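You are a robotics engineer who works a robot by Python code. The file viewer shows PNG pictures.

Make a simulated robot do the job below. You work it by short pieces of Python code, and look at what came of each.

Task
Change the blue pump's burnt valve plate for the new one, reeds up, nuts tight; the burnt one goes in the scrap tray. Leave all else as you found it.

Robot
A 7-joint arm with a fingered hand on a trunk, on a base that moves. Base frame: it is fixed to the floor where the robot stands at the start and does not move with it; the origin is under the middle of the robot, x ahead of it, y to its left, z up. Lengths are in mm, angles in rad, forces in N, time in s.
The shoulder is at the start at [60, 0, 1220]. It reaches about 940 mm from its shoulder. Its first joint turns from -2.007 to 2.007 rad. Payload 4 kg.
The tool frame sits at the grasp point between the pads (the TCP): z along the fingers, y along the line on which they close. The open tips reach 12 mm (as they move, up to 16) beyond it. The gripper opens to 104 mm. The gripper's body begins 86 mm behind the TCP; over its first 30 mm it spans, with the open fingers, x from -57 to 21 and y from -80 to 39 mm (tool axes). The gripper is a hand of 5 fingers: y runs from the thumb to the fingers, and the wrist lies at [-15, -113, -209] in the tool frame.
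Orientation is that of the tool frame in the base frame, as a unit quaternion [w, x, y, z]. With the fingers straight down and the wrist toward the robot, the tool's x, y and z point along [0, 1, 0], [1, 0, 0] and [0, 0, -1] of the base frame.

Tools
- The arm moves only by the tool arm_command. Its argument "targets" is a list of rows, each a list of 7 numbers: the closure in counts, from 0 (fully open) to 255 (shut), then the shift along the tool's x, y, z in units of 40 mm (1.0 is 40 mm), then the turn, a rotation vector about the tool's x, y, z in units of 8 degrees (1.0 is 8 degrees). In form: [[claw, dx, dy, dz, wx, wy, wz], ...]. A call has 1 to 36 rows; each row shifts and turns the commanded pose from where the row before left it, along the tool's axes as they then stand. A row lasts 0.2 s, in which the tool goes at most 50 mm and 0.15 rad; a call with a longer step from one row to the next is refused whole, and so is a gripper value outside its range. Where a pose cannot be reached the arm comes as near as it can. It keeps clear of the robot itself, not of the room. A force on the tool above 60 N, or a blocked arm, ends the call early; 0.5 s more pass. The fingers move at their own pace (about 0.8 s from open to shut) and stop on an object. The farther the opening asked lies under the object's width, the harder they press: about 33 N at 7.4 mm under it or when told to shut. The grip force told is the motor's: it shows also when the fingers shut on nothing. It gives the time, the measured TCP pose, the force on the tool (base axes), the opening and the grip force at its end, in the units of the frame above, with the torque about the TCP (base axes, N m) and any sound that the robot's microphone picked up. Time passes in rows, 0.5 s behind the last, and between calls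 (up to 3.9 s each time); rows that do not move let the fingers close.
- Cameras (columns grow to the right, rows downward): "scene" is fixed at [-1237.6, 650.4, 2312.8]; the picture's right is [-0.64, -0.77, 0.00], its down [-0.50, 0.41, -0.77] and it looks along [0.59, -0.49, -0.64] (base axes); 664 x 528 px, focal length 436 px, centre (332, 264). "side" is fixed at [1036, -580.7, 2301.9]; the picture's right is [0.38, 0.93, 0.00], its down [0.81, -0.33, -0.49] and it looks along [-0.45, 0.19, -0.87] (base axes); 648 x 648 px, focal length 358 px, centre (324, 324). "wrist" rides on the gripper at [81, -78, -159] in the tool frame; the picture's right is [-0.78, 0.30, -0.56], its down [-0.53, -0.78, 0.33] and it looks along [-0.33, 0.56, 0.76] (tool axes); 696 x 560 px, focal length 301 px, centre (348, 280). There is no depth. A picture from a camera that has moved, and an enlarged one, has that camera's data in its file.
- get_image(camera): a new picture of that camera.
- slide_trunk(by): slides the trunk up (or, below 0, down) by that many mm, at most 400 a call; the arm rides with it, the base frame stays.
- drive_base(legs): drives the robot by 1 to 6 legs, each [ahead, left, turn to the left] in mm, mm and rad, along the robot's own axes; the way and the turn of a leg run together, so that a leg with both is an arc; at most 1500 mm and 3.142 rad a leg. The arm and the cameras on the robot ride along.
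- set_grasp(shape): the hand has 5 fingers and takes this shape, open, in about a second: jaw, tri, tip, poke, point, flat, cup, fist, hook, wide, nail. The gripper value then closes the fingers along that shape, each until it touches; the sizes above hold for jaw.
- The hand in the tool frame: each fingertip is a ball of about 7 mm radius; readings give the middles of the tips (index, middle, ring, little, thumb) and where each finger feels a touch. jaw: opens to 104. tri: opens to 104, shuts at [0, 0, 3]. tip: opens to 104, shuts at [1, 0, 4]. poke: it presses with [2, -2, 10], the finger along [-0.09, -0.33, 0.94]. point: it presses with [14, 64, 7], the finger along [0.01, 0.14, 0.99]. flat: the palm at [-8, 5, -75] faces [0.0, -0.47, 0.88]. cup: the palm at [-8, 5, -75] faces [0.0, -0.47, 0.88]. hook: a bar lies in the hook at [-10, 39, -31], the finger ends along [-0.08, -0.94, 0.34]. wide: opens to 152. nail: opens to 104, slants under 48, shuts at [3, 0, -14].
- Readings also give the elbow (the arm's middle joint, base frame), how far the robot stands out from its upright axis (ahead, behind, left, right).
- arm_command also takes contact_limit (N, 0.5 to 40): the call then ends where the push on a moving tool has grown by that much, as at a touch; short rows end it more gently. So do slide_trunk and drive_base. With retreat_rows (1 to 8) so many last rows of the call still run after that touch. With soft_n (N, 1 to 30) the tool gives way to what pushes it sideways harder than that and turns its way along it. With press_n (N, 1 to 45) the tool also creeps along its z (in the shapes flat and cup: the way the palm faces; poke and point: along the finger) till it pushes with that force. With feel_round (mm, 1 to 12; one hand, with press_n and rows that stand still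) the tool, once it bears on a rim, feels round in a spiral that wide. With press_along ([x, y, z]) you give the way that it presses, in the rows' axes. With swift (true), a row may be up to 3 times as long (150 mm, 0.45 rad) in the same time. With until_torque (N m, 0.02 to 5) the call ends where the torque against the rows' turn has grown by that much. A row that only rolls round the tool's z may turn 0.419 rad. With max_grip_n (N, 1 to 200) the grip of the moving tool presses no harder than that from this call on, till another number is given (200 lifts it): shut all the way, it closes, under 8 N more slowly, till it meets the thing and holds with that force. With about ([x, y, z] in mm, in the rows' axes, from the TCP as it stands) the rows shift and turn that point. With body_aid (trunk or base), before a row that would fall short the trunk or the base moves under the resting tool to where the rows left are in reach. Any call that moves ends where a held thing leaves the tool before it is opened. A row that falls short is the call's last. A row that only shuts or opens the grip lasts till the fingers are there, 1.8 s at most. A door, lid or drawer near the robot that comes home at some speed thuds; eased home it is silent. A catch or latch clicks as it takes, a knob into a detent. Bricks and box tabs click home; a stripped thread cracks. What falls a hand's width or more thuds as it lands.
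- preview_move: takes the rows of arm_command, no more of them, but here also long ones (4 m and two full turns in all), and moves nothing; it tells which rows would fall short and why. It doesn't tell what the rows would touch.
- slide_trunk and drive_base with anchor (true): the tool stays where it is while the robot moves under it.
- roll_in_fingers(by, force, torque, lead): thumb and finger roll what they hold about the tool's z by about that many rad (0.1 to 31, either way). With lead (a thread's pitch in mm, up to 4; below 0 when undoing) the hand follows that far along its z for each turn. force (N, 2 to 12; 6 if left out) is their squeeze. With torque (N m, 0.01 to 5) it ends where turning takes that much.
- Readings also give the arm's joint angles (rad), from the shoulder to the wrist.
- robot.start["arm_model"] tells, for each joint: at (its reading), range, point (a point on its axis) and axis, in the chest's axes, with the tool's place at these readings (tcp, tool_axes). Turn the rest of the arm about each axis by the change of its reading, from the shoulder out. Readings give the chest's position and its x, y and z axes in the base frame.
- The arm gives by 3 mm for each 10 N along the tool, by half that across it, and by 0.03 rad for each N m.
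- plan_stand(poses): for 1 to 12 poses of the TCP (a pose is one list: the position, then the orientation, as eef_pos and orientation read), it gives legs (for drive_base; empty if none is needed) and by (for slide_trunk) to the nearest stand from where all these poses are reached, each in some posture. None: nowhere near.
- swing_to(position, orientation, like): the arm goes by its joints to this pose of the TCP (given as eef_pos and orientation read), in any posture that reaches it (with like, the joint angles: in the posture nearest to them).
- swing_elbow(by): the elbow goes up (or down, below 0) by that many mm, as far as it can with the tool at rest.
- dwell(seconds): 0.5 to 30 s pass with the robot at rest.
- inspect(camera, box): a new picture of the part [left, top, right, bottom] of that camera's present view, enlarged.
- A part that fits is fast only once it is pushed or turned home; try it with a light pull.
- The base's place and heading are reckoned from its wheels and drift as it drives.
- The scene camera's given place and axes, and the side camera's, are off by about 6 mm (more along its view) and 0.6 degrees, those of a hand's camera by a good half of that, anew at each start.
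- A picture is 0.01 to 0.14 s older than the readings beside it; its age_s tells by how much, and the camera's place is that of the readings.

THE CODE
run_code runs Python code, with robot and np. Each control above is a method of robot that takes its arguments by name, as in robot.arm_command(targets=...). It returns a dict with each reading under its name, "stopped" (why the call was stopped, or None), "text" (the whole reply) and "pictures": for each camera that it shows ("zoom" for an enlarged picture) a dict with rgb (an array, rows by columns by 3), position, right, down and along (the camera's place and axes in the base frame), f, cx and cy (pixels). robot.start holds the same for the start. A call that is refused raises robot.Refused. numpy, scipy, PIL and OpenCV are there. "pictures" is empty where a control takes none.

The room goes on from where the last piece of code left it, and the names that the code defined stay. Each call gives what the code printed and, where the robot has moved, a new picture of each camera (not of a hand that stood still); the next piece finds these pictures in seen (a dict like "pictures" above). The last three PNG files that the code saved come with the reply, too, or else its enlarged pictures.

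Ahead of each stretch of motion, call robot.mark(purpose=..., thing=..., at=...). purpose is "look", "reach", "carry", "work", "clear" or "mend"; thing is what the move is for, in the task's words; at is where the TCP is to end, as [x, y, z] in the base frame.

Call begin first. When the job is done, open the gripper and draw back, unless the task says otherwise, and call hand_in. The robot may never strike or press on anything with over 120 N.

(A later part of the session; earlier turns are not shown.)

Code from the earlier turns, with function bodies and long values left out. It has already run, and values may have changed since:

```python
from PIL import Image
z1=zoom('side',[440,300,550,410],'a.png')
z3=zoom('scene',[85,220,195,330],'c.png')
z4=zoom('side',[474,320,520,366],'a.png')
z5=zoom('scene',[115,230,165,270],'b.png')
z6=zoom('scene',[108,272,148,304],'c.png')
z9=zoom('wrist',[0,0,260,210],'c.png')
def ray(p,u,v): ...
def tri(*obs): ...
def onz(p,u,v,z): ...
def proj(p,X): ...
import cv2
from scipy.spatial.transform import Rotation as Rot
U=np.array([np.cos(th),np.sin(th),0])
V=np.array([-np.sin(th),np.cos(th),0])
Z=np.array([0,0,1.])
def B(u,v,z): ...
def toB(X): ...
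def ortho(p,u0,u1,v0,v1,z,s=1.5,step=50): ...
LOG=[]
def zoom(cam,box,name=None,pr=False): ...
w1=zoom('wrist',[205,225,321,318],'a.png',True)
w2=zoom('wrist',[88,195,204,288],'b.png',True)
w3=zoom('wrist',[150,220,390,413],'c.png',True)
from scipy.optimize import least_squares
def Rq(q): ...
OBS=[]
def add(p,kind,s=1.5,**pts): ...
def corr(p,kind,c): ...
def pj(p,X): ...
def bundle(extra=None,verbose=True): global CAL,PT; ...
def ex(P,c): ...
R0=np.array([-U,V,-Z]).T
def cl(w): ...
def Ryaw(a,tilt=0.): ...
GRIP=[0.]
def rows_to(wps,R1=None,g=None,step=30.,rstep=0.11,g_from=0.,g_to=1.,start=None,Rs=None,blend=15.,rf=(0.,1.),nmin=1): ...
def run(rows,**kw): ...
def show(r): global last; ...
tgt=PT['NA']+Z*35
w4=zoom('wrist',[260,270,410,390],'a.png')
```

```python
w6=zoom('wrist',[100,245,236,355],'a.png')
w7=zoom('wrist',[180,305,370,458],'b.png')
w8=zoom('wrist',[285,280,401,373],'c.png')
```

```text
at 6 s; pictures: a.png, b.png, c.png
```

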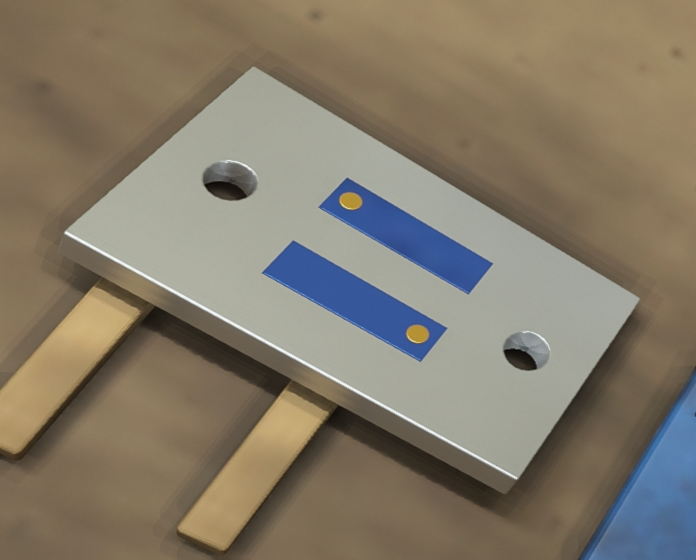

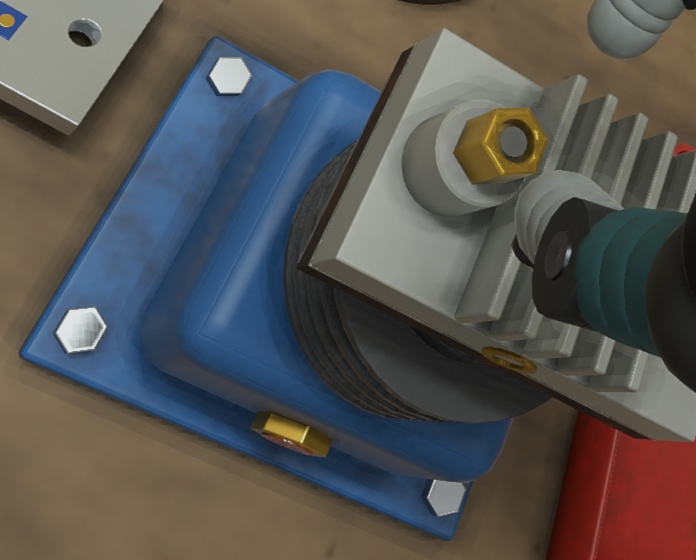

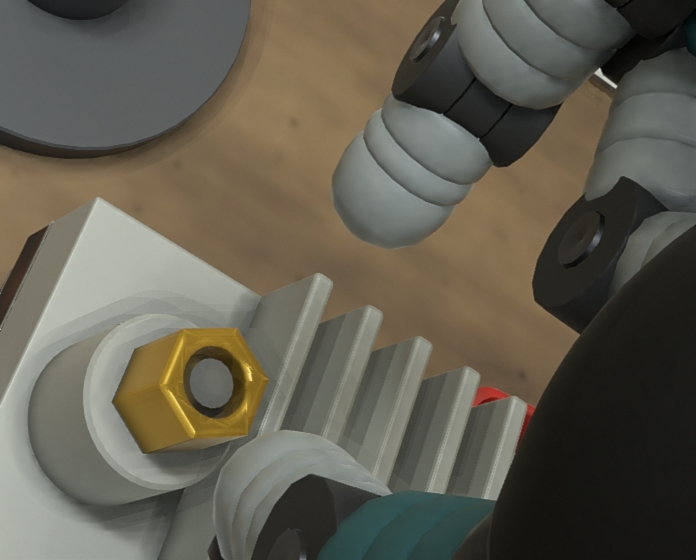

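```python
add(w6,'wrist',1.5,PLf=(65,232),PLb=(253,67),PRf=(517,479),PRb=(639,298),PhL=(230.5,180),PhR=(527,351),rv1=(350,201),rv2=(417.5,334))
add(w7,'wrist',1.2,bAb=(230,75),bAf=(80,329),bBf=(446,497),ring=(509,358))
add(w4,'wrist',1.5,HAb=(191,200),HAf=(55,492))
add(w8,'wrist',1.5,NA=(215,382))
bundle(ex)
def cw(p): return corr(p,'wrist',CAL)
tip=w8['tcp']+Rq(w8['q'])@np.array(last['fingertips'][0])
print('tip raw',pj(w8,tip),'cal',pj(cw(w8),tip),'radius px',7*w8['f']/np.linalg.norm(tip-w8['position']))
# hexagon corners of nut A
for uv in [(186,329),(237,328),(268,378),(248,434),(194,438),(162,385)]: print(toB(onz(cw(w8),*uv,PT['NA'][2])))
for uv in [(239,93),(279,93),(301,129),(283,159),(241,157),(222,123)]: print(toB(onz(cw(w1),*uv,PT['NA'][2])))
for uv in [(554,296),(592,298),(607,331),(591,360),(552,358),(536,325)]: print(toB(onz(cw(w1),*uv,PT['NA'][2])))
def height(p,top,uv):
    # z of a point straight below 'top' seen at uv
    o,d=ray(p,*uv);t=((top-o)[:2]@d[:2])/(d[:2]@d[:2]);return round((o+t*d)[2],1)
print('nut bottom',height(cw(w8),onz(cw(w8),162,385,PT['NA'][2]),(113,401)),height(cw(w8),onz(cw(w8),194,438,PT['NA'][2]),(145,453)))
print('head bottom',height(cw(w4),PT['HAf'],(20,502)),'plate bottom',height(cw(w4),PT['HAf'],(6,503)))
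print('head bottom',height(cw(w1),PT['HBf'],(476,545)),'plate bottom',height(cw(w1),PT['HBf'],(463,551)))
print('head bottom',height(cw(w1),PT['HAf'],(51,291)),'plate bottom',height(cw(w1),PT['HAf'],(43,305)))
print('new plate thick',PT['PRf'][2]-height(cw(w6),PT['PRf'],(507,493)))
```

```text
cost 15.104751844839829 193
wrist [ 1.0645e+00  1.8326e+00 -6.5310e-01  4.2000e-03  1.0000e-04 -1.0000e-04]
side [ 4.7238e+00  9.7320e-01  7.4078e+00 -3.5000e-03  5.0000e-03 -1.3000e-03]
scene [-9.197e-01 -4.494e-01 -7.668e-01  2.000e-04 -2.000e-04 -1.000e-04]
(np.float64(702.8), np.float64(349.1), np.float64(1025.9)) [ 0.0836  0.0276 -0.0801 -0.0002 -0.0004 -0.0001]
(np.float64(705.0), np.float64(225.3), np.float64(1130.9)) [-0.0731 -0.0334  0.0527  0.0005  0.0003  0.0003]
odo [-4.8714e+00  2.4346e+00 -1.2000e-03]
HAb [350.4 722.8 963.9] [2.7 3.2 3.2]
HAf [350.2 667.5 963.9] [2.7 3.1 3.1]
HBb [445.3 721.7 963.9] [2.8 3.3 3.2]
HBf [444.8 667.2 963.9] [2.8 3.2 3.2]
NA [364. 695. 995.] [2.7 3.2 3.1]
NB [431.4 694.7 995. ] [2.8 3.2 3.1]
PLb [208.4 756.3 813.9] [2.8 3.4 3.5]
PLf [206.4 703.7 827.3] [2.8 3.3 3.4]
PRb [303.3 753.2 814.6] [2.9 3.4 3.6]
PRf [301.3 700.3 828.9] [2.8 3.3 3.5]
PhL [221.  729.7 821.4] [2.8 3.3 3.5]
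PhR [288.7 727.2 822.1] [2.8 3.3 3.5]
bAb [334.  738.3 819.2] [2.8 3.4 3.4]
bAf [333.2 652.7 819.2] [2.8 3.2 3.4]
bBf [460.5 651.2 819.3] [2.9 3.3 3.4]
gear [586.5 589.3 824.6] [3.2 3.4 3.7]
plug [396.9 646.5 840.2] [2.9 3.3 3.5]
ring [397.4 666.9 956.6] [2.7 3.2 3.2]
rv1 [241.2 738.6 819.6] [2.8 3.3 3.5]
rv2 [268.4 718.4 825.5] [2.8 3.3 3.5]
  big w0 HBf [ 0.3 -2.3]
  big wrist bBf [1.  2.8]
tip raw [395.47618445 216.80561766] cal [384.90274259 207.45616161] radius px 61.54363496288153
[358.  698.9 995. ]
[364.1 702.4 995. ]
[370.4 698.8 995. ]
[370.5 691.4 995. ]
[364.2 687.7 995. ]
[357.9 691.3 995. ]
[357.7 698.2 995. ]
[363.4 702.9 995. ]
[370.  698.9 995. ]
[370.2 691.6 995. ]
[364.  687.3 995. ]
[358.2 691.1 995. ]
[425.3 698.2 995. ]
[432.1 702.5 995. ]
[437.7 698.1 995. ]
[437.3 690.6 995. ]
[430.3 686.4 995. ]
[424.7 690.6 995. ]
nut bottom 982.2 982.5
head bottom 947.9 plate bottom 941.2
head bottom 947.1 plate bottom 940.8
head bottom 949.4 plate bottom 942.0
new plate thick 14.107935929720384
at 6 s; pictures: none, as the robot has not moved
```

```python
def around(cam,X,half,name):
    p=corr(seen[cam],cam,CAL) if cam!='wrist' else corr(seen[cam],'wrist',CAL)
    c=pj(p,X);h,w=seen[cam]['rgb'].shape[:2]
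    return zoom(cam,[float(c[0]-half),float(c[1]-half*h/w),float(c[0]+half),float(c[1]+half*h/w)],name)
s1=around('side',PT['NA']+Z*20,20,'a.png');s2=around('scene',PT['NA']+Z*20,20,'b.png')
for p,k in((s1,'side'),(s2,'scene')):
    q=corr(p,k,CAL)
    print(k,'NA',pj(q,PT['NA']).round(),[pj(q,np.array(last['eef_pos'])+Rq(last['orientation'])@np.array(last['fingertips'][i])).round() for i in(0,4)], 'r',7*q['f']/np.linalg.norm(PT['NA']-q['position']))
```

```text
side NA [290. 360.] [array([406., 324.]), array([262., 295.])] r 24.625510496971014
scene NA [353. 315.] [array([269., 246.]), array([389., 236.])] r 20.63934530914283
at 6 s; pictures: a.png, b.png
```

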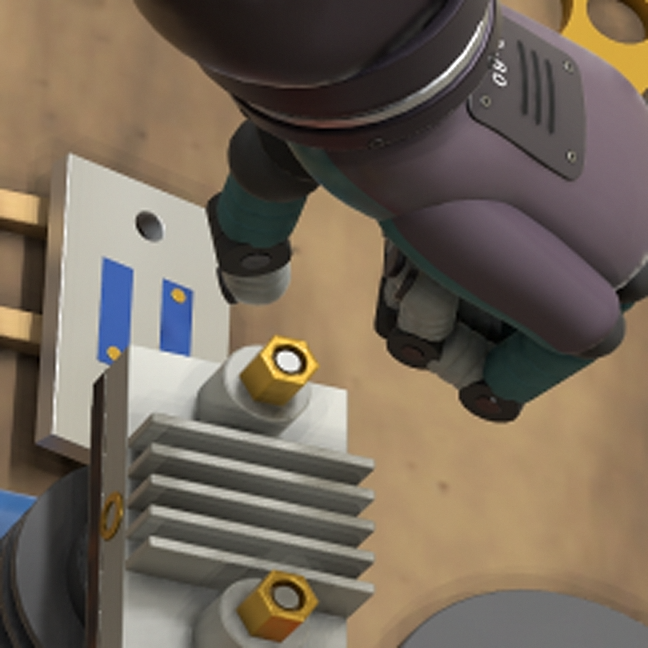

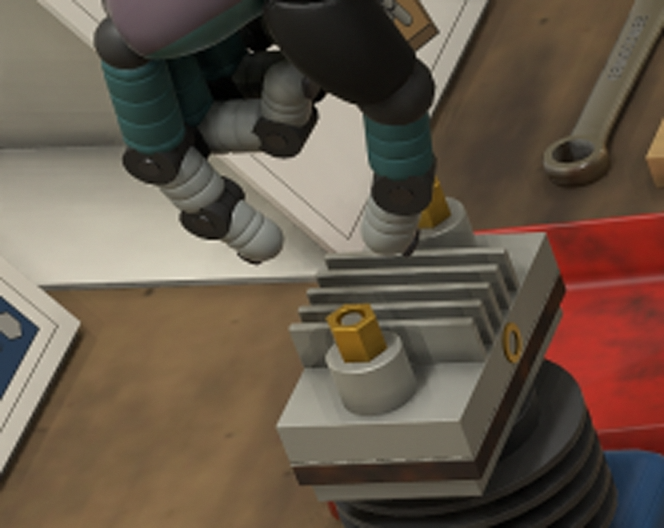

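```python
KN=[]
def tipw(i,r=None):
    r=r or last
    return np.array(r['eef_pos'])+Rq(r['orientation'])@np.array(r['fingertips'][i])
KN+= [(s2,'scene',tipw(0),263,240,2.5),(s2,'scene',tipw(4),384,232,2.5),(s1,'side',tipw(4),258,279,3.5),(w8,'wrist',tipw(0),393,187,6)]
add(s1,'side',2.5,NA=(290,360),NB=(289,597));add(s2,'scene',2.5,NA=(352,316))
def ex(P,c):
    r=[(P['HAf'][2]-P[k][2])/0.2 for k in('HBf','HAb','HBb')]+[(P['bAf'][2]-P[k][2])/0.3 for k in('bBf','bAb')]+[(P['NA'][2]-P['NB'][2])/0.3]
    for p,kind,X,u,v,s in KN: r+=list((pj(corr(p,kind,c),X)-[u,v])/s)
    return r
bundle(ex)
print(np.round(ex(PT,CAL),1))
```

```text
cost 18.75549354231849 207
wrist [ 6.6710e-01  3.9751e+00  2.8088e+00  3.7000e-03  3.0000e-04 -1.0000e-04]
side [ 3.9417e+00  2.2728e+00  8.7884e+00 -3.6000e-03  4.2000e-03  3.0000e-04]
scene [-5.076e-01 -1.751e-01  2.213e-01 -4.000e-04  7.000e-04 -4.000e-04]
(np.float64(702.8), np.float64(349.1), np.float64(1025.9)) [ 8.690e-02  3.520e-02 -1.489e-01 -3.000e-04 -4.000e-04 -1.000e-04]
(np.float64(705.0), np.float64(225.3), np.float64(1130.9)) [-0.06   -0.0453  0.0766  0.0005  0.0003  0.0003]
odo [-3.1627e+00  3.1056e+00 -9.0000e-04]
HAb [352.6 722.9 960.1] [0.8 0.6 0.9]
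HAf [352.4 667.6 960.1] [0.8 0.6 0.9]
HBb [447.5 721.8 960.1] [0.9 0.7 0.9]
HBf [447.  667.3 960.1] [0.9 0.6 0.9]
NA [366.2 695.3 991.1] [0.8 0.5 0.9]
NB [433.7 695.  991. ] [0.9 0.6 0.9]
PLb [210.5 756.5 809.9] [1.  1.  1.4]
PLf [208.5 703.8 823.3] [1.  0.9 1.4]
PRb [305.5 753.4 810.5] [1.  0.8 1.6]
PRf [303.5 700.4 824.9] [0.9 0.7 1.4]
PhL [223.1 729.8 817.4] [1.  0.9 1.4]
PhR [290.9 727.3 818.1] [1.  0.8 1.4]
bAb [336.2 738.5 815.2] [1.  0.8 1.2]
bAf [335.3 652.8 815.2] [1.  0.7 1.2]
bBf [462.8 651.3 815.3] [1.1 0.8 1.2]
gear [588.7 589.2 820.7] [1.6 1.2 1.8]
plug [399.1 646.5 836.3] [1.1 0.9 1.6]
ring [399.6 667.  952.8] [0.9 0.6 1. ]
rv1 [243.3 738.8 815.6] [1.  0.9 1.4]
rv2 [270.6 718.5 821.5] [0.9 0.8 1.4]
  big w0 HBf [ 0.3 -2.4]
  big wrist bBf [0.9 2.8]
[ 0.1 -0.  -0.  -0.3  0.1  0.3  0.3  0.3 -0.1 -0.4  2.5  0.4 -0.7  0.6]
at 6 s; pictures: none, as the robot has not moved
```

```python
RA=Ryaw(np.radians(-30))
tA=B(366.2,695.6,990.0)
robot.mark(purpose='reach',thing='left nut of the blue pump',at=list(map(float,tA)))
r=run(rows_to([tA],RA,step=10,rf=(0,0.8)),contact_limit=6)
w9=zoom('wrist',[285,280,401,373],'a.png')
s2=around('scene',PT['NA'],18,'b.png')
```

```text
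t 8.9 stopped None | uvz [367.7 696.9 990.3] rot(uvz deg) [ 3.000e-02 -4.800e-01 -3.002e+01] | F [-0.6 -0.5  0. ] T [-0.01, 0.04, 0.0] | w 30.6 g 0.0
    fingertips: [[0.1, 23.6, 4.2], [-9.7, -3.7, -47.1], [-24.7, -7.2, -55.1], [-37.4, -8.7, -61.3], [0.3, -22.7, 3.0]]
    joints allow a turn about the tool's z of: [2.793, -4.014]
at 9 s; pictures: scene, wrist, side, a.png, b.png
```

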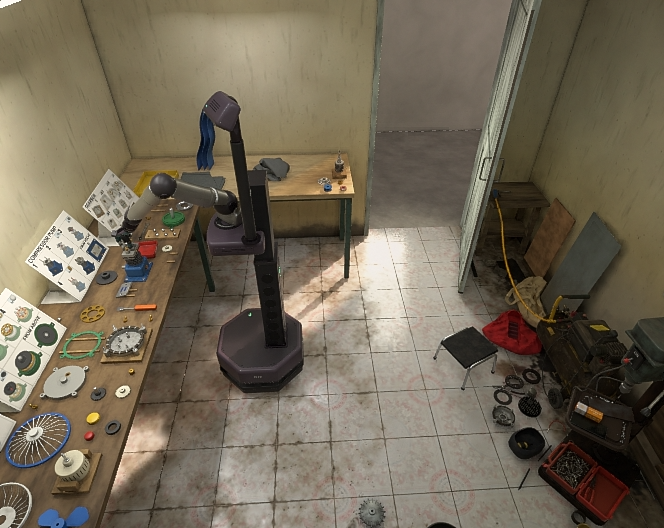

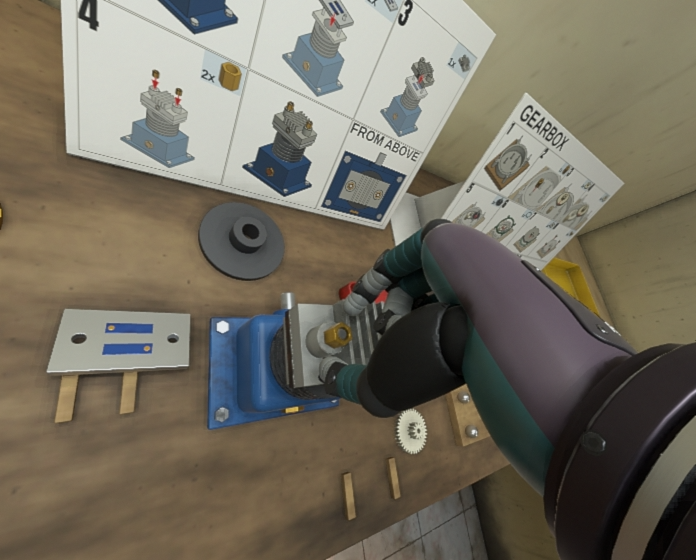

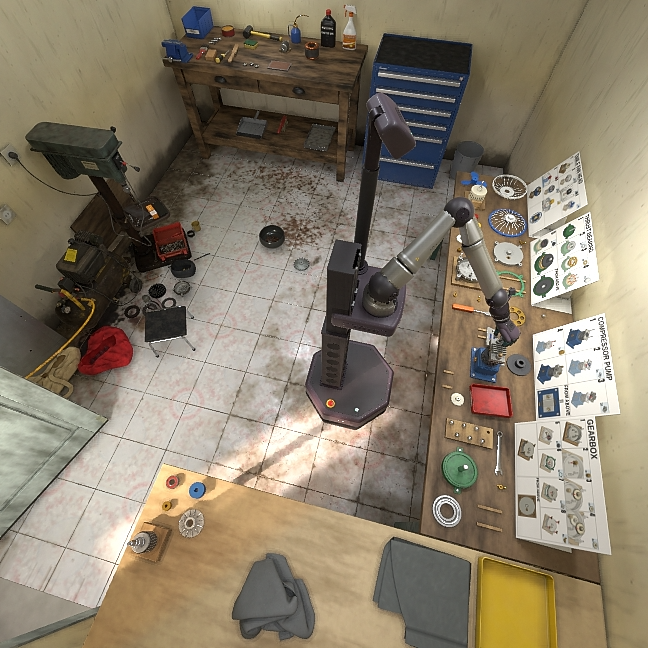

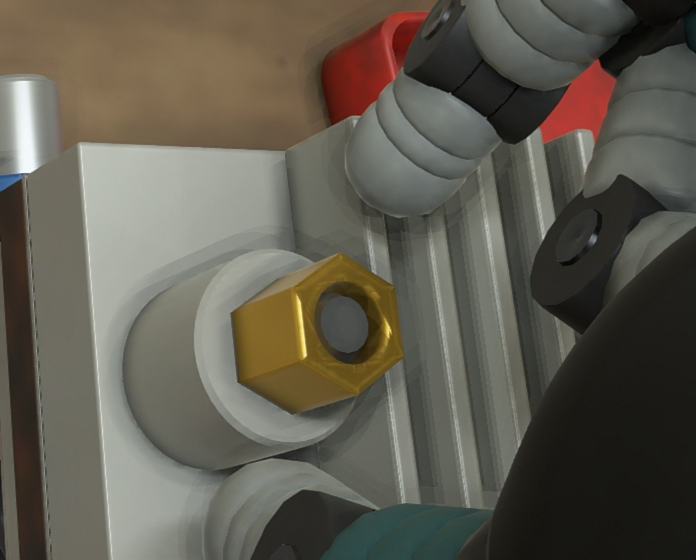

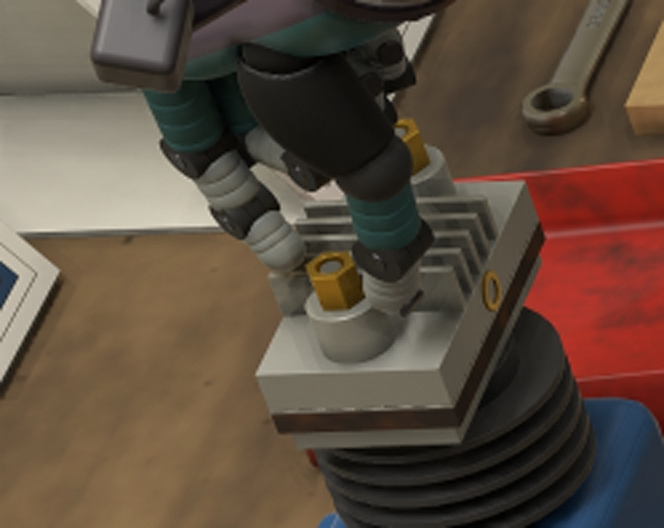

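```python
KN[:]=[(w9,'wrist',tipw(0),406,156,6),(s2,'scene',tipw(0),283,252,2.5),(s2,'scene',tipw(4),388,293,2.5)]
add(w9,'wrist',1.5,NA=(349,324),HAb=(79,143));add(s2,'scene',2.5,NA=(331,266),HAf=(441,374),HAb=(257,375),HBf=(525,183))
w10=zoom('wrist',[40,270,240,431],'a.png')
bundle(ex)
print(np.round(ex(PT,CAL),1))
print('nut top in tool',Rq(last['orientation']).T@(PT['NA']-last['eef_pos']))
```

```text
cost 20.79396696939417 223
wrist [ 4.8300e-01  2.2692e+00  2.5549e+00  3.8000e-03  9.0000e-04 -3.0000e-04]
side [ 3.2131e+00  2.2159e+00  8.1802e+00 -4.1000e-03  5.3000e-03 -2.0000e-04]
scene [-2.292e-01 -6.898e-01 -7.013e-01 -4.000e-04  2.000e-04 -1.000e-04]
(np.float64(702.8), np.float64(349.1), np.float64(1025.9)) [ 1.572e-01  1.210e-01 -1.147e-01 -2.000e-04 -8.000e-04 -1.000e-04]
(np.float64(705.0), np.float64(225.3), np.float64(1130.9)) [-0.0183 -0.045   0.0984  0.0006  0.0002  0.0002]
(np.float64(706.5), np.float64(348.9), np.float64(990.3)) [-0.1304 -0.0149 -0.0524 -0.      0.0004  0.    ]
odo [-4.0040e+00  3.4217e+00 -3.0000e-04]
HAb [351.8 724.5 960.6] [1.  0.6 1.1]
HAf [351.5 669.1 960.6] [1.  0.6 1.1]
HBb [446.7 723.3 960.6] [1.  0.7 1.1]
HBf [446.2 668.8 960.6] [1.  0.7 1.1]
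NA [365.3 696.7 991.6] [1.  0.6 1.1]
NB [432.8 696.5 991.5] [1.  0.7 1.1]
PLb [209.6 757.9 810.5] [1.2 1.  1.6]
PLf [207.6 705.3 824. ] [1.2 1.  1.5]
PRb [304.7 754.9 811.2] [1.2 0.9 1.7]
PRf [302.7 701.9 825.6] [1.1 0.8 1.5]
PhL [222.3 731.3 818. ] [1.2 0.9 1.5]
PhR [290.  728.8 818.7] [1.1 0.8 1.6]
bAb [335.4 740.  815.8] [1.1 0.8 1.3]
bAf [334.5 654.3 815.8] [1.1 0.8 1.3]
bBf [462.1 652.8 815.9] [1.2 0.8 1.3]
gear [588.1 590.8 821.3] [1.6 1.2 1.8]
plug [398.3 648.  836.9] [1.2 0.9 1.6]
ring [398.7 668.4 953.5] [1.  0.6 1.2]
rv1 [242.5 740.3 816.2] [1.2 0.9 1.5]
rv2 [269.7 720.  822.1] [1.1 0.8 1.5]
  big w0 HBf [ 0.4 -2.1]
  big wrist bBf [1.  2.8]
  big scene HAf [-0.2 -2.5]
[ 0.2 -0.2 -0.1 -0.3  0.1  0.2 -0.6 -1.  -0.4  0.5  1.4 -0.5]
nut top in tool [ 2.00104471 -1.34175798 -1.30199396]
at 9 s; pictures: a.png
```

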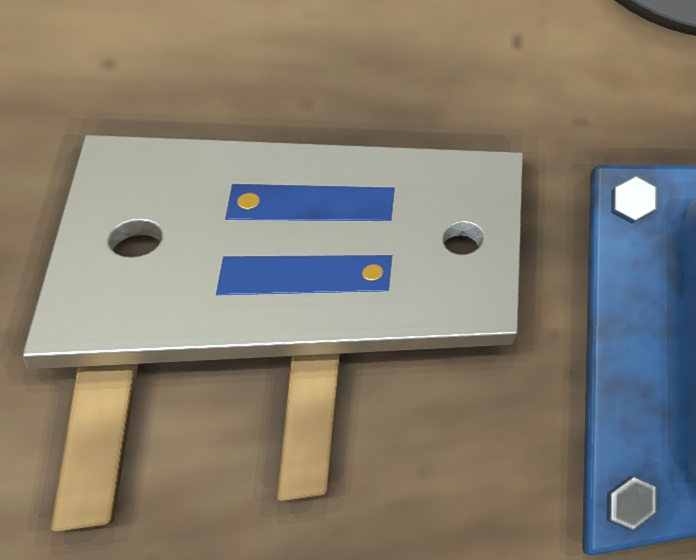

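```python
add(w10,'wrist',1.5,PLf=(24,354),PLb=(86,135),PRf=(517,332),PRb=(523,153),PhL=(135,238),PhR=(463,238),rv1=(248,201),rv2=(372,272),bAb=(635,199),bAf=(633,502))
r=run([[cl(24),1.3/40,-1.3/40,0,0,0,0],[255,0,0,0,0,0,0]],max_grip_n=6)
w11=zoom('wrist',[285,280,401,373],'a.png')
s2=around('scene',PT['NA'],14,'b.png')
```

```text
t 11.0 stopped None | uvz [366.5 696.7 990.1] rot(uvz deg) [  0.14  -0.44 -30.02] | F [0.7 1.  0.5] T [0.0, 0.02, 0.03] | w 8.5 g 5.9
    fingertips: [[1.4, 12.1, 4.4], [-8.5, -3.0, -52.5], [-25.4, -6.9, -61.1], [-36.1, -7.3, -66.8], [-0.2, -10.9, 2.5]]
    touch: [[0.9, 7.0, 3.7], -, -, -, [-0.1, -5.8, 2.3]]
    joints allow a turn about the tool's z of: [2.793, -4.014]
at 11 s; pictures: scene, wrist, side, a.png, b.png
```

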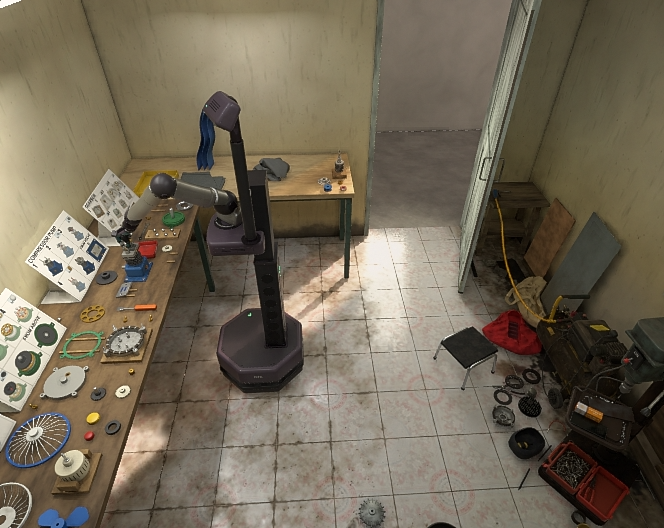

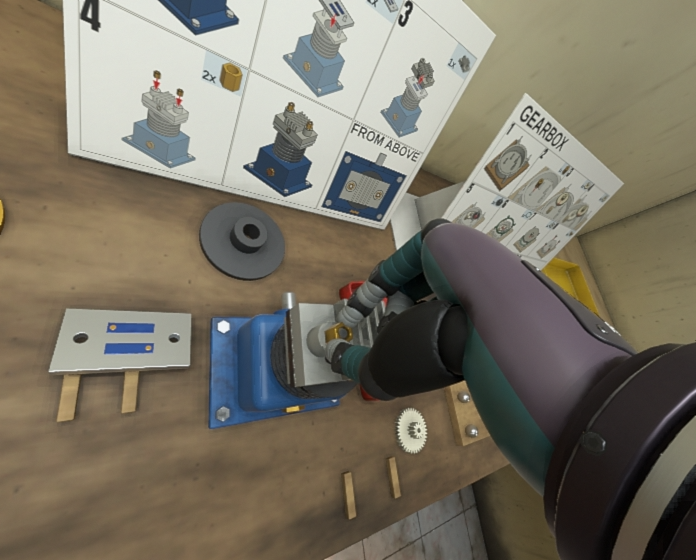

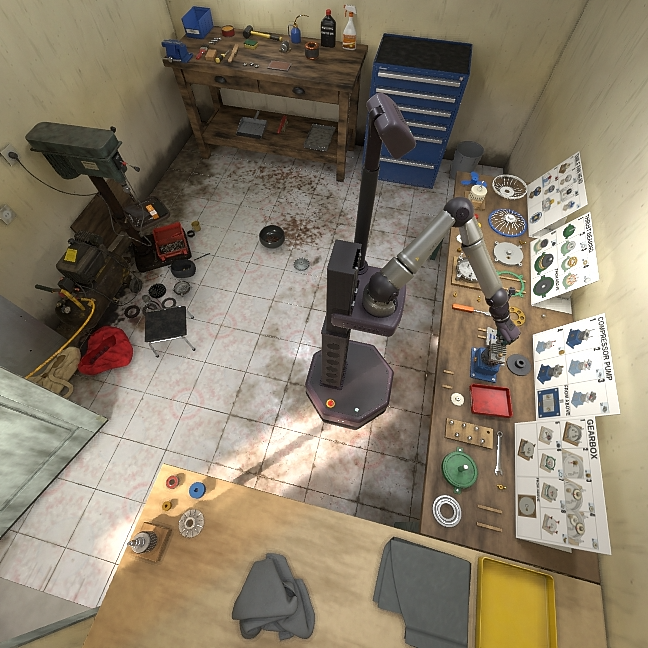

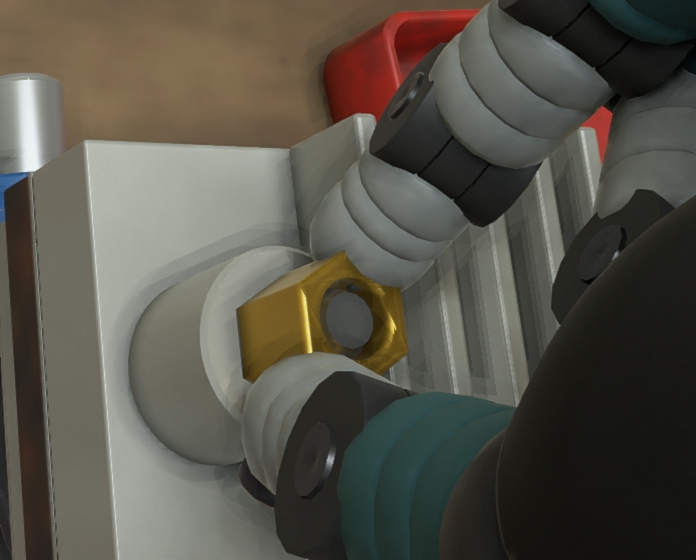

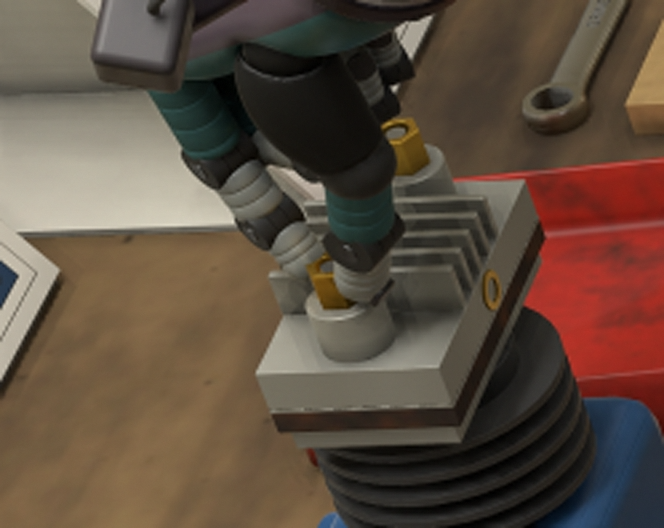

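```python
robot.mark(purpose='work',thing='left nut of the blue pump',at=list(map(float,np.array(last['eef_pos'])+Z*10)))
r=robot.roll_in_fingers(by=-6.28,force=8,lead=-1.25);show(r)
w12=zoom('wrist',[285,280,401,373],'a.png')
s2=around('scene',PT['NA'],14,'b.png')
```

```text
t 38.2 stopped None | uvz [367.6 697.2 993.4] rot(uvz deg) [ -0.29   0.39 149.57] | F [-0.9  0.1  0.1] T [0.0, 0.01, -0.02] | w 11.2 g 0.1
    mean force: [-0.43, -0.07, -0.5]
    fingertips: [[1.3, 13.2, 5.1], [-9.0, -1.9, -58.3], [-24.9, -5.6, -65.4], [-37.0, -6.1, -71.1], [-0.5, -14.5, 2.6]]
    fingers rolled: -6.283
    strokes: 3
at 38 s; pictures: scene, wrist, side, a.png, b.png
```

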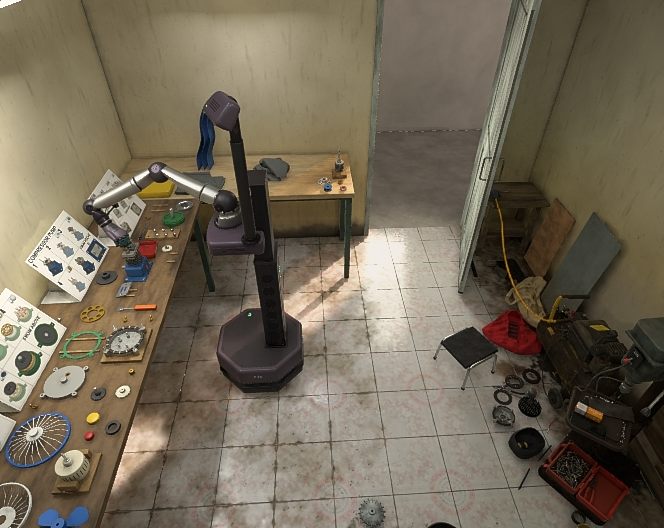

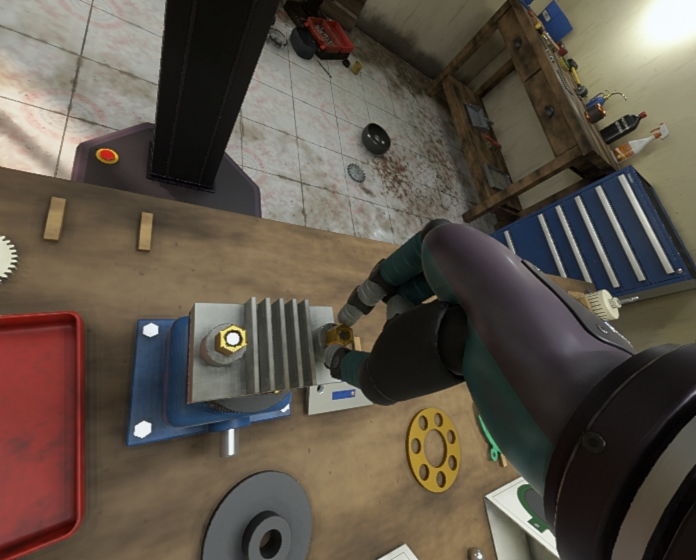

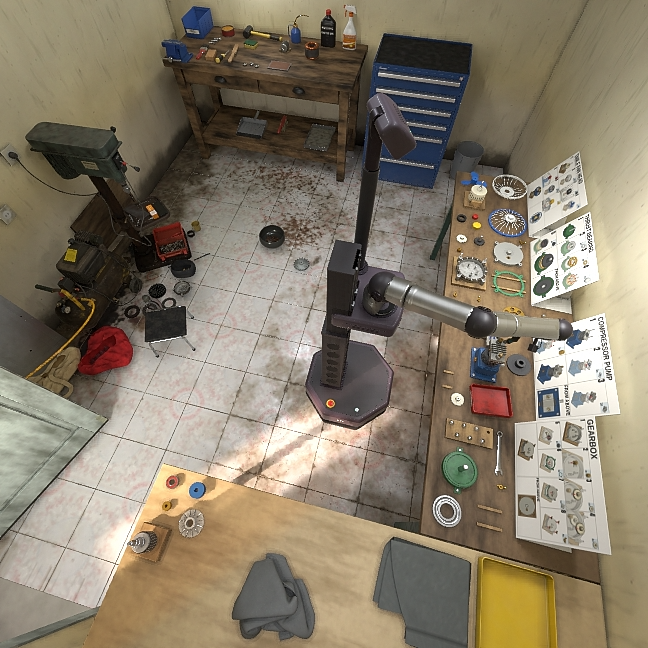

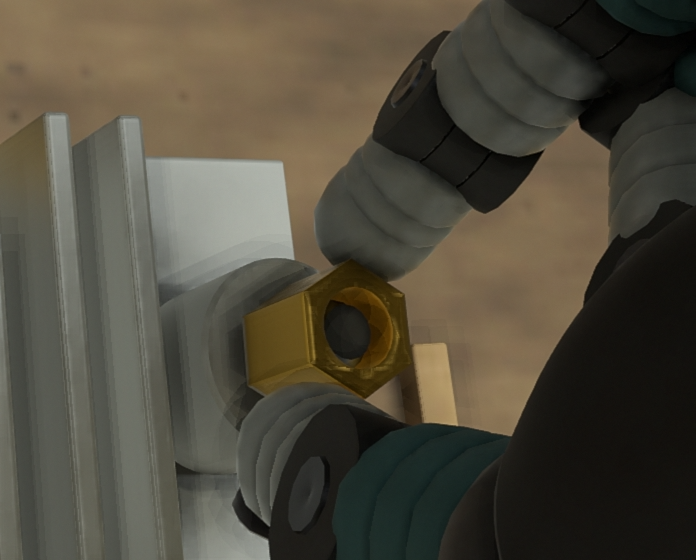

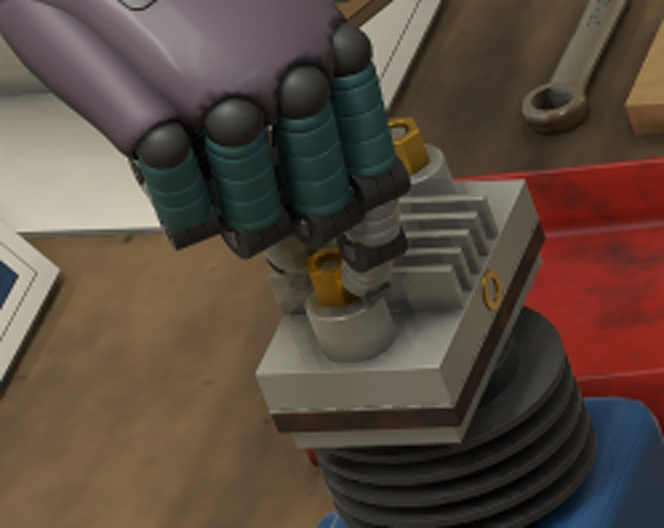

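```python
print(last['text'])
w13=zoom('wrist',[120,290,330,459],'a.png')
s1=zoom('side',[480,290,630,440],'b.png')
w14=zoom('wrist',[180,290,320,403],'c.png')
```

```text
clock: 38.2
eef_pos: [706.6, 349.2, 993.4]
orientation: [0.003, 0.837, -0.547, 0.001]
contact_force: [-0.7, 0.6, 0.1]
mean force: [-0.43, -0.07, -0.5]
ft_torque: [0.0, 0.01, -0.02]
width: 11.2
grip_force: 0.1
shape: tip
fingertips: [[1.3, 13.2, 5.1], [-9.0, -1.9, -58.3], [-24.9, -5.6, -65.4], [-37.0, -6.1, -71.1], [-0.5, -14.5, 2.6]]
joint angles: [0.403, 1.293, 0.916, 0.944, -0.456, 1.695, -2.327]
elbow: [705.1, 88.2, 1313.1]
trunk travel left (down, up): [-799.0, 191.0]
robot x, y, heading: [379.1, -130.1, 0.933]
stands out: [744.0, 276.0, 276.0, 276.0]
chest position: [381.5, -126.3, 1218.9]
chest axes: [[0.5927, 0.8054, -0.0022], [-0.8054, 0.5927, -0.0003], [0.0011, 0.0019, 1.0]]
fingers rolled: -6.283
strokes: 3
at 38 s; pictures: a.png, b.png, c.png
```

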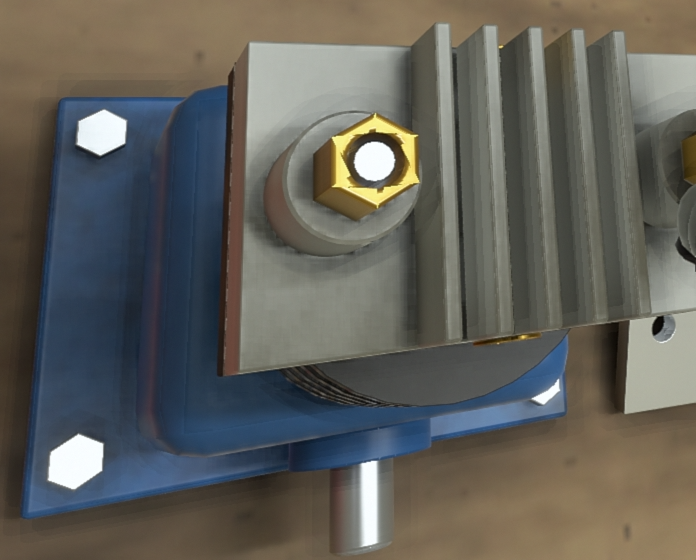

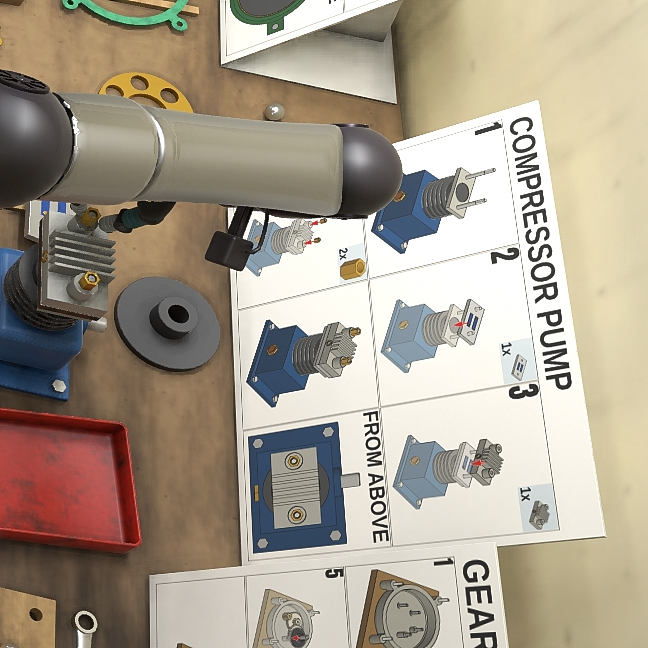

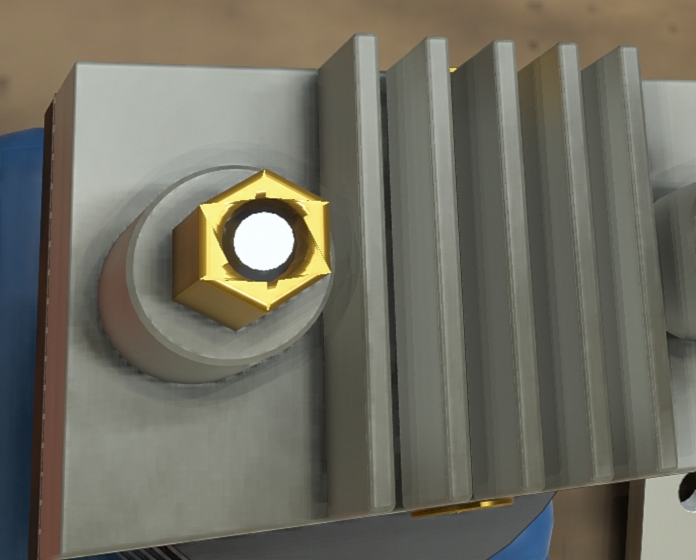

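```python
add(w14,'wrist',1.5,NB=(266,239),HBf=(76,64))
add(w13,'wrist',1.2,HBb=(240,374),bBf=(101,132),bBb=(76,461),PhR=(664,326),PRb=(625,413))
add(w12,'wrist',2,HAf=(283,161))
add(w11,'wrist',1.5,NA=(354,320),HAb=(86,141))
bundle(ex)
print(np.round(ex(PT,CAL),1))
print('nut A top z now',height(cw(w12),PT['NA'],(358.5,329)), 'stud top',height(cw(w12),PT['NA'],(347,330)),height(cw(w11),PT['NA'],(350,319)),height(cw(w9),PT['NA'],(343,323)))
print('nut A bottom', height(cw(w12),onz(cw(w12),305,293,994),(244,316)), height(cw(w11),onz(cw(w11),303,287,PT['NA'][2]),(237,308)))
```

```text
cost 30.008789411547323 277
wrist [ 3.2680e-01  1.2447e+00  2.4720e+00  1.5000e-03  1.7000e-03 -1.7000e-03]
side [ 3.5424e+00  1.0287e+00  6.5724e+00 -5.2000e-03  4.2000e-03 -8.0000e-04]
scene [-1.4027e+00 -6.6120e-01  1.5074e+00  2.0000e-04  6.0000e-04 -1.5000e-03]
(np.float64(702.8), np.float64(349.1), np.float64(1025.9)) [ 2.079e-01  2.240e-02 -3.940e-01 -1.000e-03 -1.100e-03 -1.000e-04]
(np.float64(705.0), np.float64(225.3), np.float64(1130.9)) [ 1.250e-02 -8.990e-02  1.419e-01  5.000e-04  1.000e-04  3.000e-04]
(np.float64(705.4), np.float64(349.5), np.float64(990.1)) [ 8.280e-02  5.061e-01  6.670e-02  5.000e-04 -1.000e-04  5.000e-04]
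(np.float64(706.5), np.float64(348.9), np.float64(990.3)) [-3.536e-01 -1.659e-01 -2.860e-02  0.000e+00  7.000e-04 -3.000e-04]
(np.float64(706.6), np.float64(349.2), np.float64(993.4)) [-0.0425 -0.0289  0.0011  0.      0.0001 -0.0003]
odo [-3.1915e+00  3.7584e+00  1.0000e-04]
HAb [352.  724.7 960.4] [0.3 0.3 0.8]
HAf [351.6 669.3 960.3] [0.3 0.3 0.8]
HBb [446.8 724.2 960.3] [0.4 0.4 0.8]
HBf [446.5 669.1 960.3] [0.3 0.3 0.8]
NA [365.4 697.  991.4] [0.3 0.3 0.8]
NB [433.1 696.5 991.4] [0.3 0.3 0.8]
PLb [210.2 757.8 810.3] [0.6 0.7 1.3]
PLf [208.1 705.2 823.7] [0.5 0.7 1.2]
PRb [305.2 754.4 811.4] [0.5 0.5 1.1]
PRf [303.2 701.7 825.5] [0.4 0.4 1.2]
PhL [222.8 731.  817.9] [0.5 0.7 1.2]
PhR [290.5 728.5 818.8] [0.4 0.5 1.1]
bAb [335.8 739.8 815.5] [0.5 0.4 1. ]
bAf [335.  654.3 815.5] [0.4 0.4 1. ]
bBb [463.2 738.8 814.7] [0.5 0.6 2.3]
bBf [462.7 653.2 815.5] [0.5 0.5 1. ]
gear [588.6 591.3 821. ] [1.2 1.  1.6]
plug [398.7 648.  836.7] [0.6 0.7 1.5]
ring [399.  668.6 953.2] [0.4 0.3 0.9]
rv1 [243.  740.  816.1] [0.5 0.6 1.2]
rv2 [270.2 719.9 821.9] [0.5 0.5 1.2]
  big w0 HBf [ 0.4 -2.1]
  big wrist bBf [-0.4 -2.5]
  big scene HAf [-0.4 -2.2]
[ 0.1 -0.3  0.2 -0.1  0.  -0.1 -0.6 -0.6 -0.4  0.4  1.5 -0.5]
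nut A top z now 992.1 stud top 990.1 990.6 990.5
nut A bottom 981.6 978.4
at 38 s; pictures: none, as the robot has not moved
```

```python
old=[o[0] for o in OBS if o[1]=='scene' and o[3]==331][0]
def crop(p,c,h,s): 
    return np.array(Image.fromarray(p['rgb']).crop((int(c[0]-h),int(c[1]-h),int(c[0]+h),int(c[1]+h))).resize((2*h*s,2*h*s),Image.BICUBIC))
a=np.hstack([crop(old,(335,290),50,5),crop(s2,(335,290),50,5)])
for y in range(0,500,50): cv2.line(a,(490,y),(510,y),(0,255,0))
Image.fromarray(a).save('a.png')
s3=around('side',PT['NA']+Z*20,20,None)
olds=[o[0] for o in OBS if o[1]=='side' and o[3]==290][0]
print(old['cx'],s2['cx'],old['cy'],s2['cy'],olds['cx'],s3['cx'],olds['cy'],s3['cy'])
Image.fromarray(np.hstack([crop(olds,(280,370),62,4),crop(s3,(280,370),62,4)])).save('b.png')
```

```text
3621.6 3621.6 519.2 518.4 -2549.6 -2549.6 109.6 109.6
at 38 s; pictures: a.png, b.png
```

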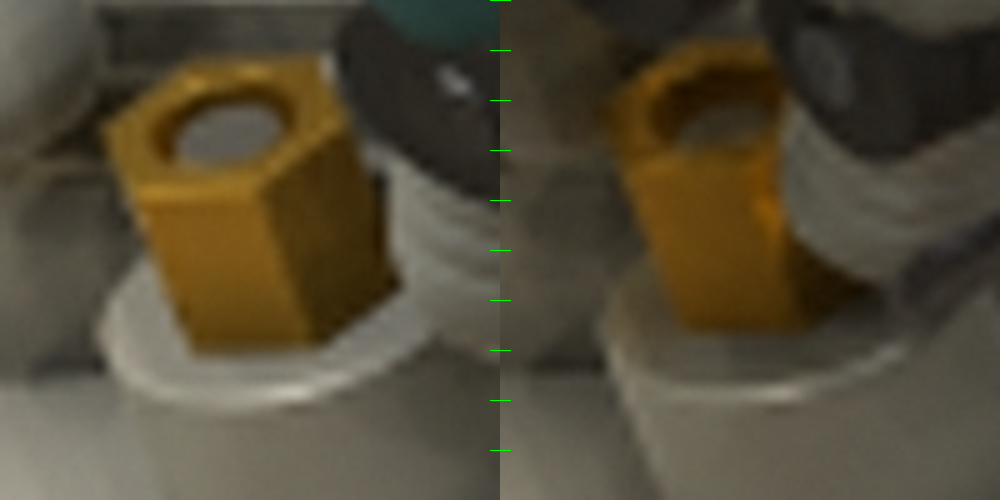

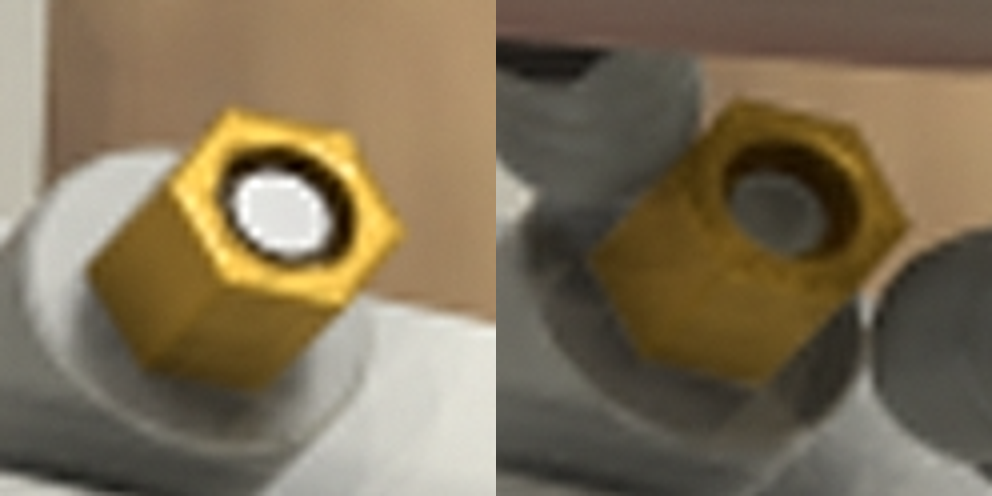

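```python
GRIP[0]=cl(12)
r=run([[cl(12),0,0,1.5/40,0,0,0]])
r=robot.roll_in_fingers(by=-12.57,force=8,lead=-1.4);show(r);print(r['joint angles'])
w12=zoom('wrist',[285,280,401,373],'a.png')
s2=around('scene',PT['NA'],14,'b.png')
```

```text
t 38.8 stopped None | uvz [366.7 699.  992.6] rot(uvz deg) [ -0.29   0.39 149.57] | F [-0.   0.2 -0.1] T [0.0, 0.0, 0.0] | w 9.9 g 0.1
    fingertips: [[1.3, 13.2, 5.1], [-9.0, -1.9, -58.3], [-24.9, -5.6, -65.4], [-37.0, -6.1, -71.1], [0.3, -14.3, 3.0]]
    joints allow a turn about the tool's z of: [5.934, -0.873]
t 95.1 stopped the grip shut on nothing | uvz [ 367.7  696.9 1001.7] rot(uvz deg) [ 0.29 -0.15 -0.93] | F [-0.2  1.   1.9] T [0.03, 0.02, 0.01] | w 0.7 g 4.5
    mean force: [-0.17, 0.14, 2.54]
    fingertips: [[2.4, 6.9, 2.5], [-8.7, -4.1, -54.9], [-25.7, -7.4, -61.8], [-36.1, -7.0, -67.7], [-0.3, -5.0, 2.2]]
    fingers rolled: -9.948
    strokes: 4
    stopped: the grip shut on nothing
[0.003, 0.628, 0.028, 1.92, 0.478, -0.065, -0.466]
at 95 s; pictures: scene, wrist, side, a.png, b.png
```

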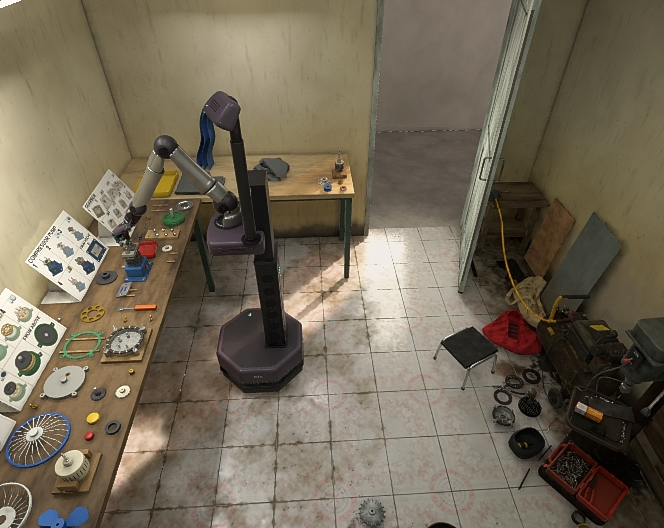

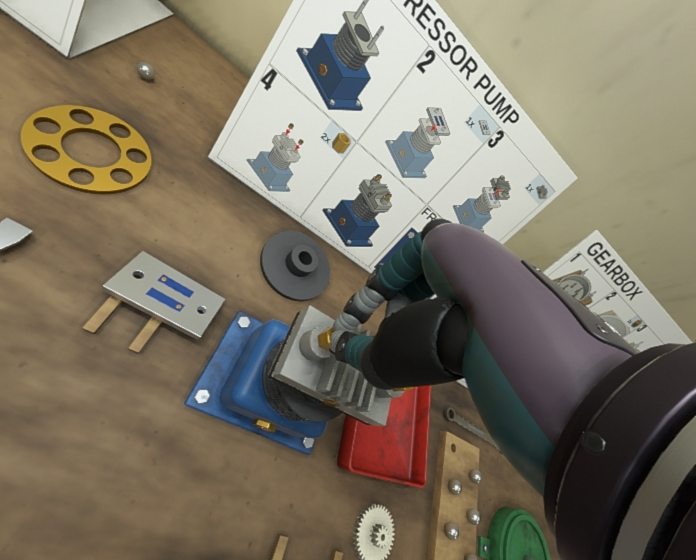

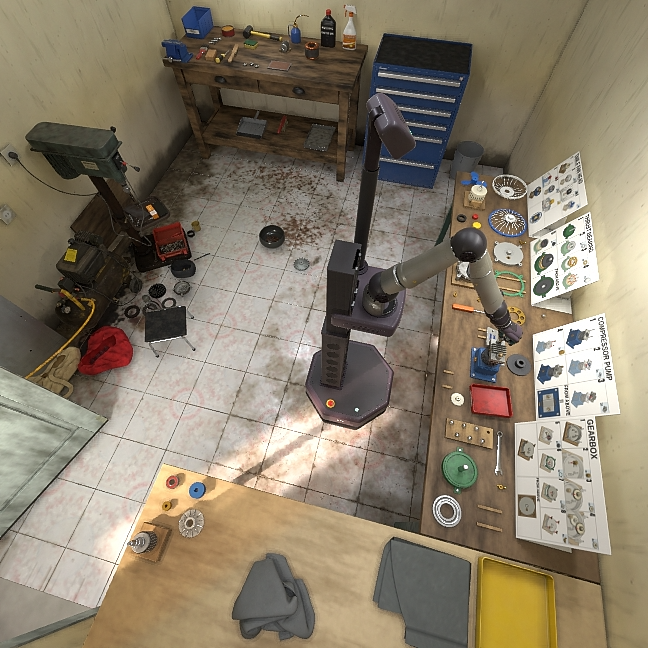

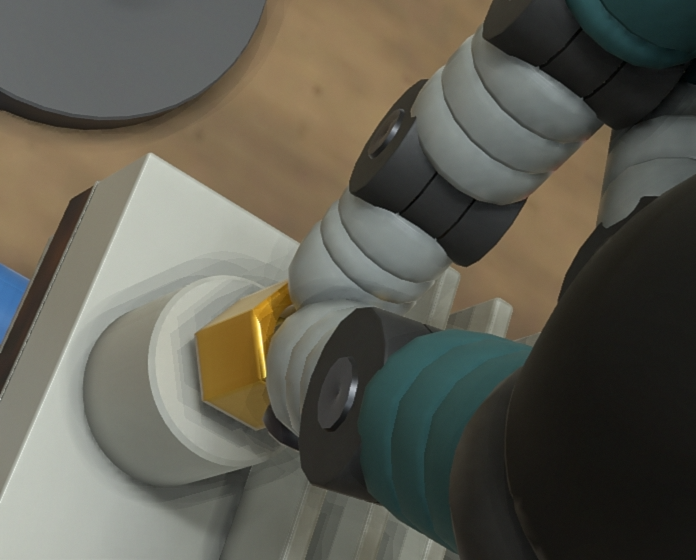

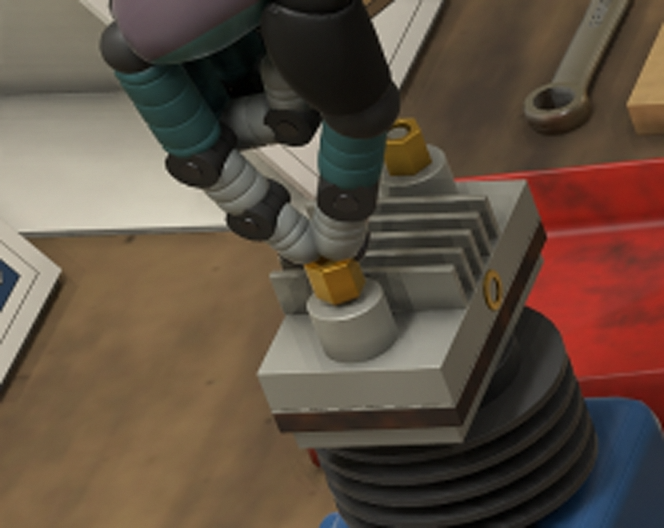

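```python
def hexpts(c,z,a,Rr=7.4): return [np.array([c[0],c[1],z])+Rr*(np.cos(a+k*np.pi/3)*U+np.sin(a+k*np.pi/3)*V) for k in range(6)]
def fithex(p,c,top,bot,H=13.,z0=993.,Rr=7.4,free=False):
    best=None
    for a0 in np.radians([0,15,30,45]):
        def res(x):
            cc=np.array(c[:2])+(x[2:4] if free else 0)
            T=np.array([pj(p,X) for X in hexpts(cc,x[0],x[1],Rr)]);Bo=np.array([pj(p,X) for X in hexpts(cc,x[0]-H,x[1],Rr)])
            r=[]
            for S,L in((T,top),(Bo,bot)):
                for uv in L: d=S-uv;r+=list(d[np.argmin((d**2).sum(1))])
            return r+list(x[2:4]*0.1)
        s=least_squares(res,[z0,a0,0,0])
        if best is None or s.cost<best.cost: best=s
    return round(best.x[0],2),round(np.degrees(best.x[1])%60,1),best.x[2:].round(2),round(best.cost,1)
print('orig',fithex(cw(w9),PT['NA'],[(339,253),(395,287),(404,354),(357,394),(304,362),(295,290)],[(231,314),(239,380),(294,413)]))
print('now',fithex(cw(w12),PT['NA'],[(255,311),(265,381)],[(196,332),(202,399),(256,430)]))
# rim of the boss as a check on the camera
print(pj(cw(w12),PT['HAb']))
Image.fromarray(np.hstack([crop(old,(335,290),50,5),crop(s2,(335,290),50,5)])).save('a.png');print(old['cy'],s2['cy'])
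```

```text
orig (np.float64(991.72), np.float64(30.2), array([0., 0.]), np.float64(28.5))
now (np.float64(995.19), np.float64(7.5), array([0., 0.]), np.float64(145.8))
[143.51667876 144.13806897]
519.2 518.4
at 95 s; pictures: a.png
```

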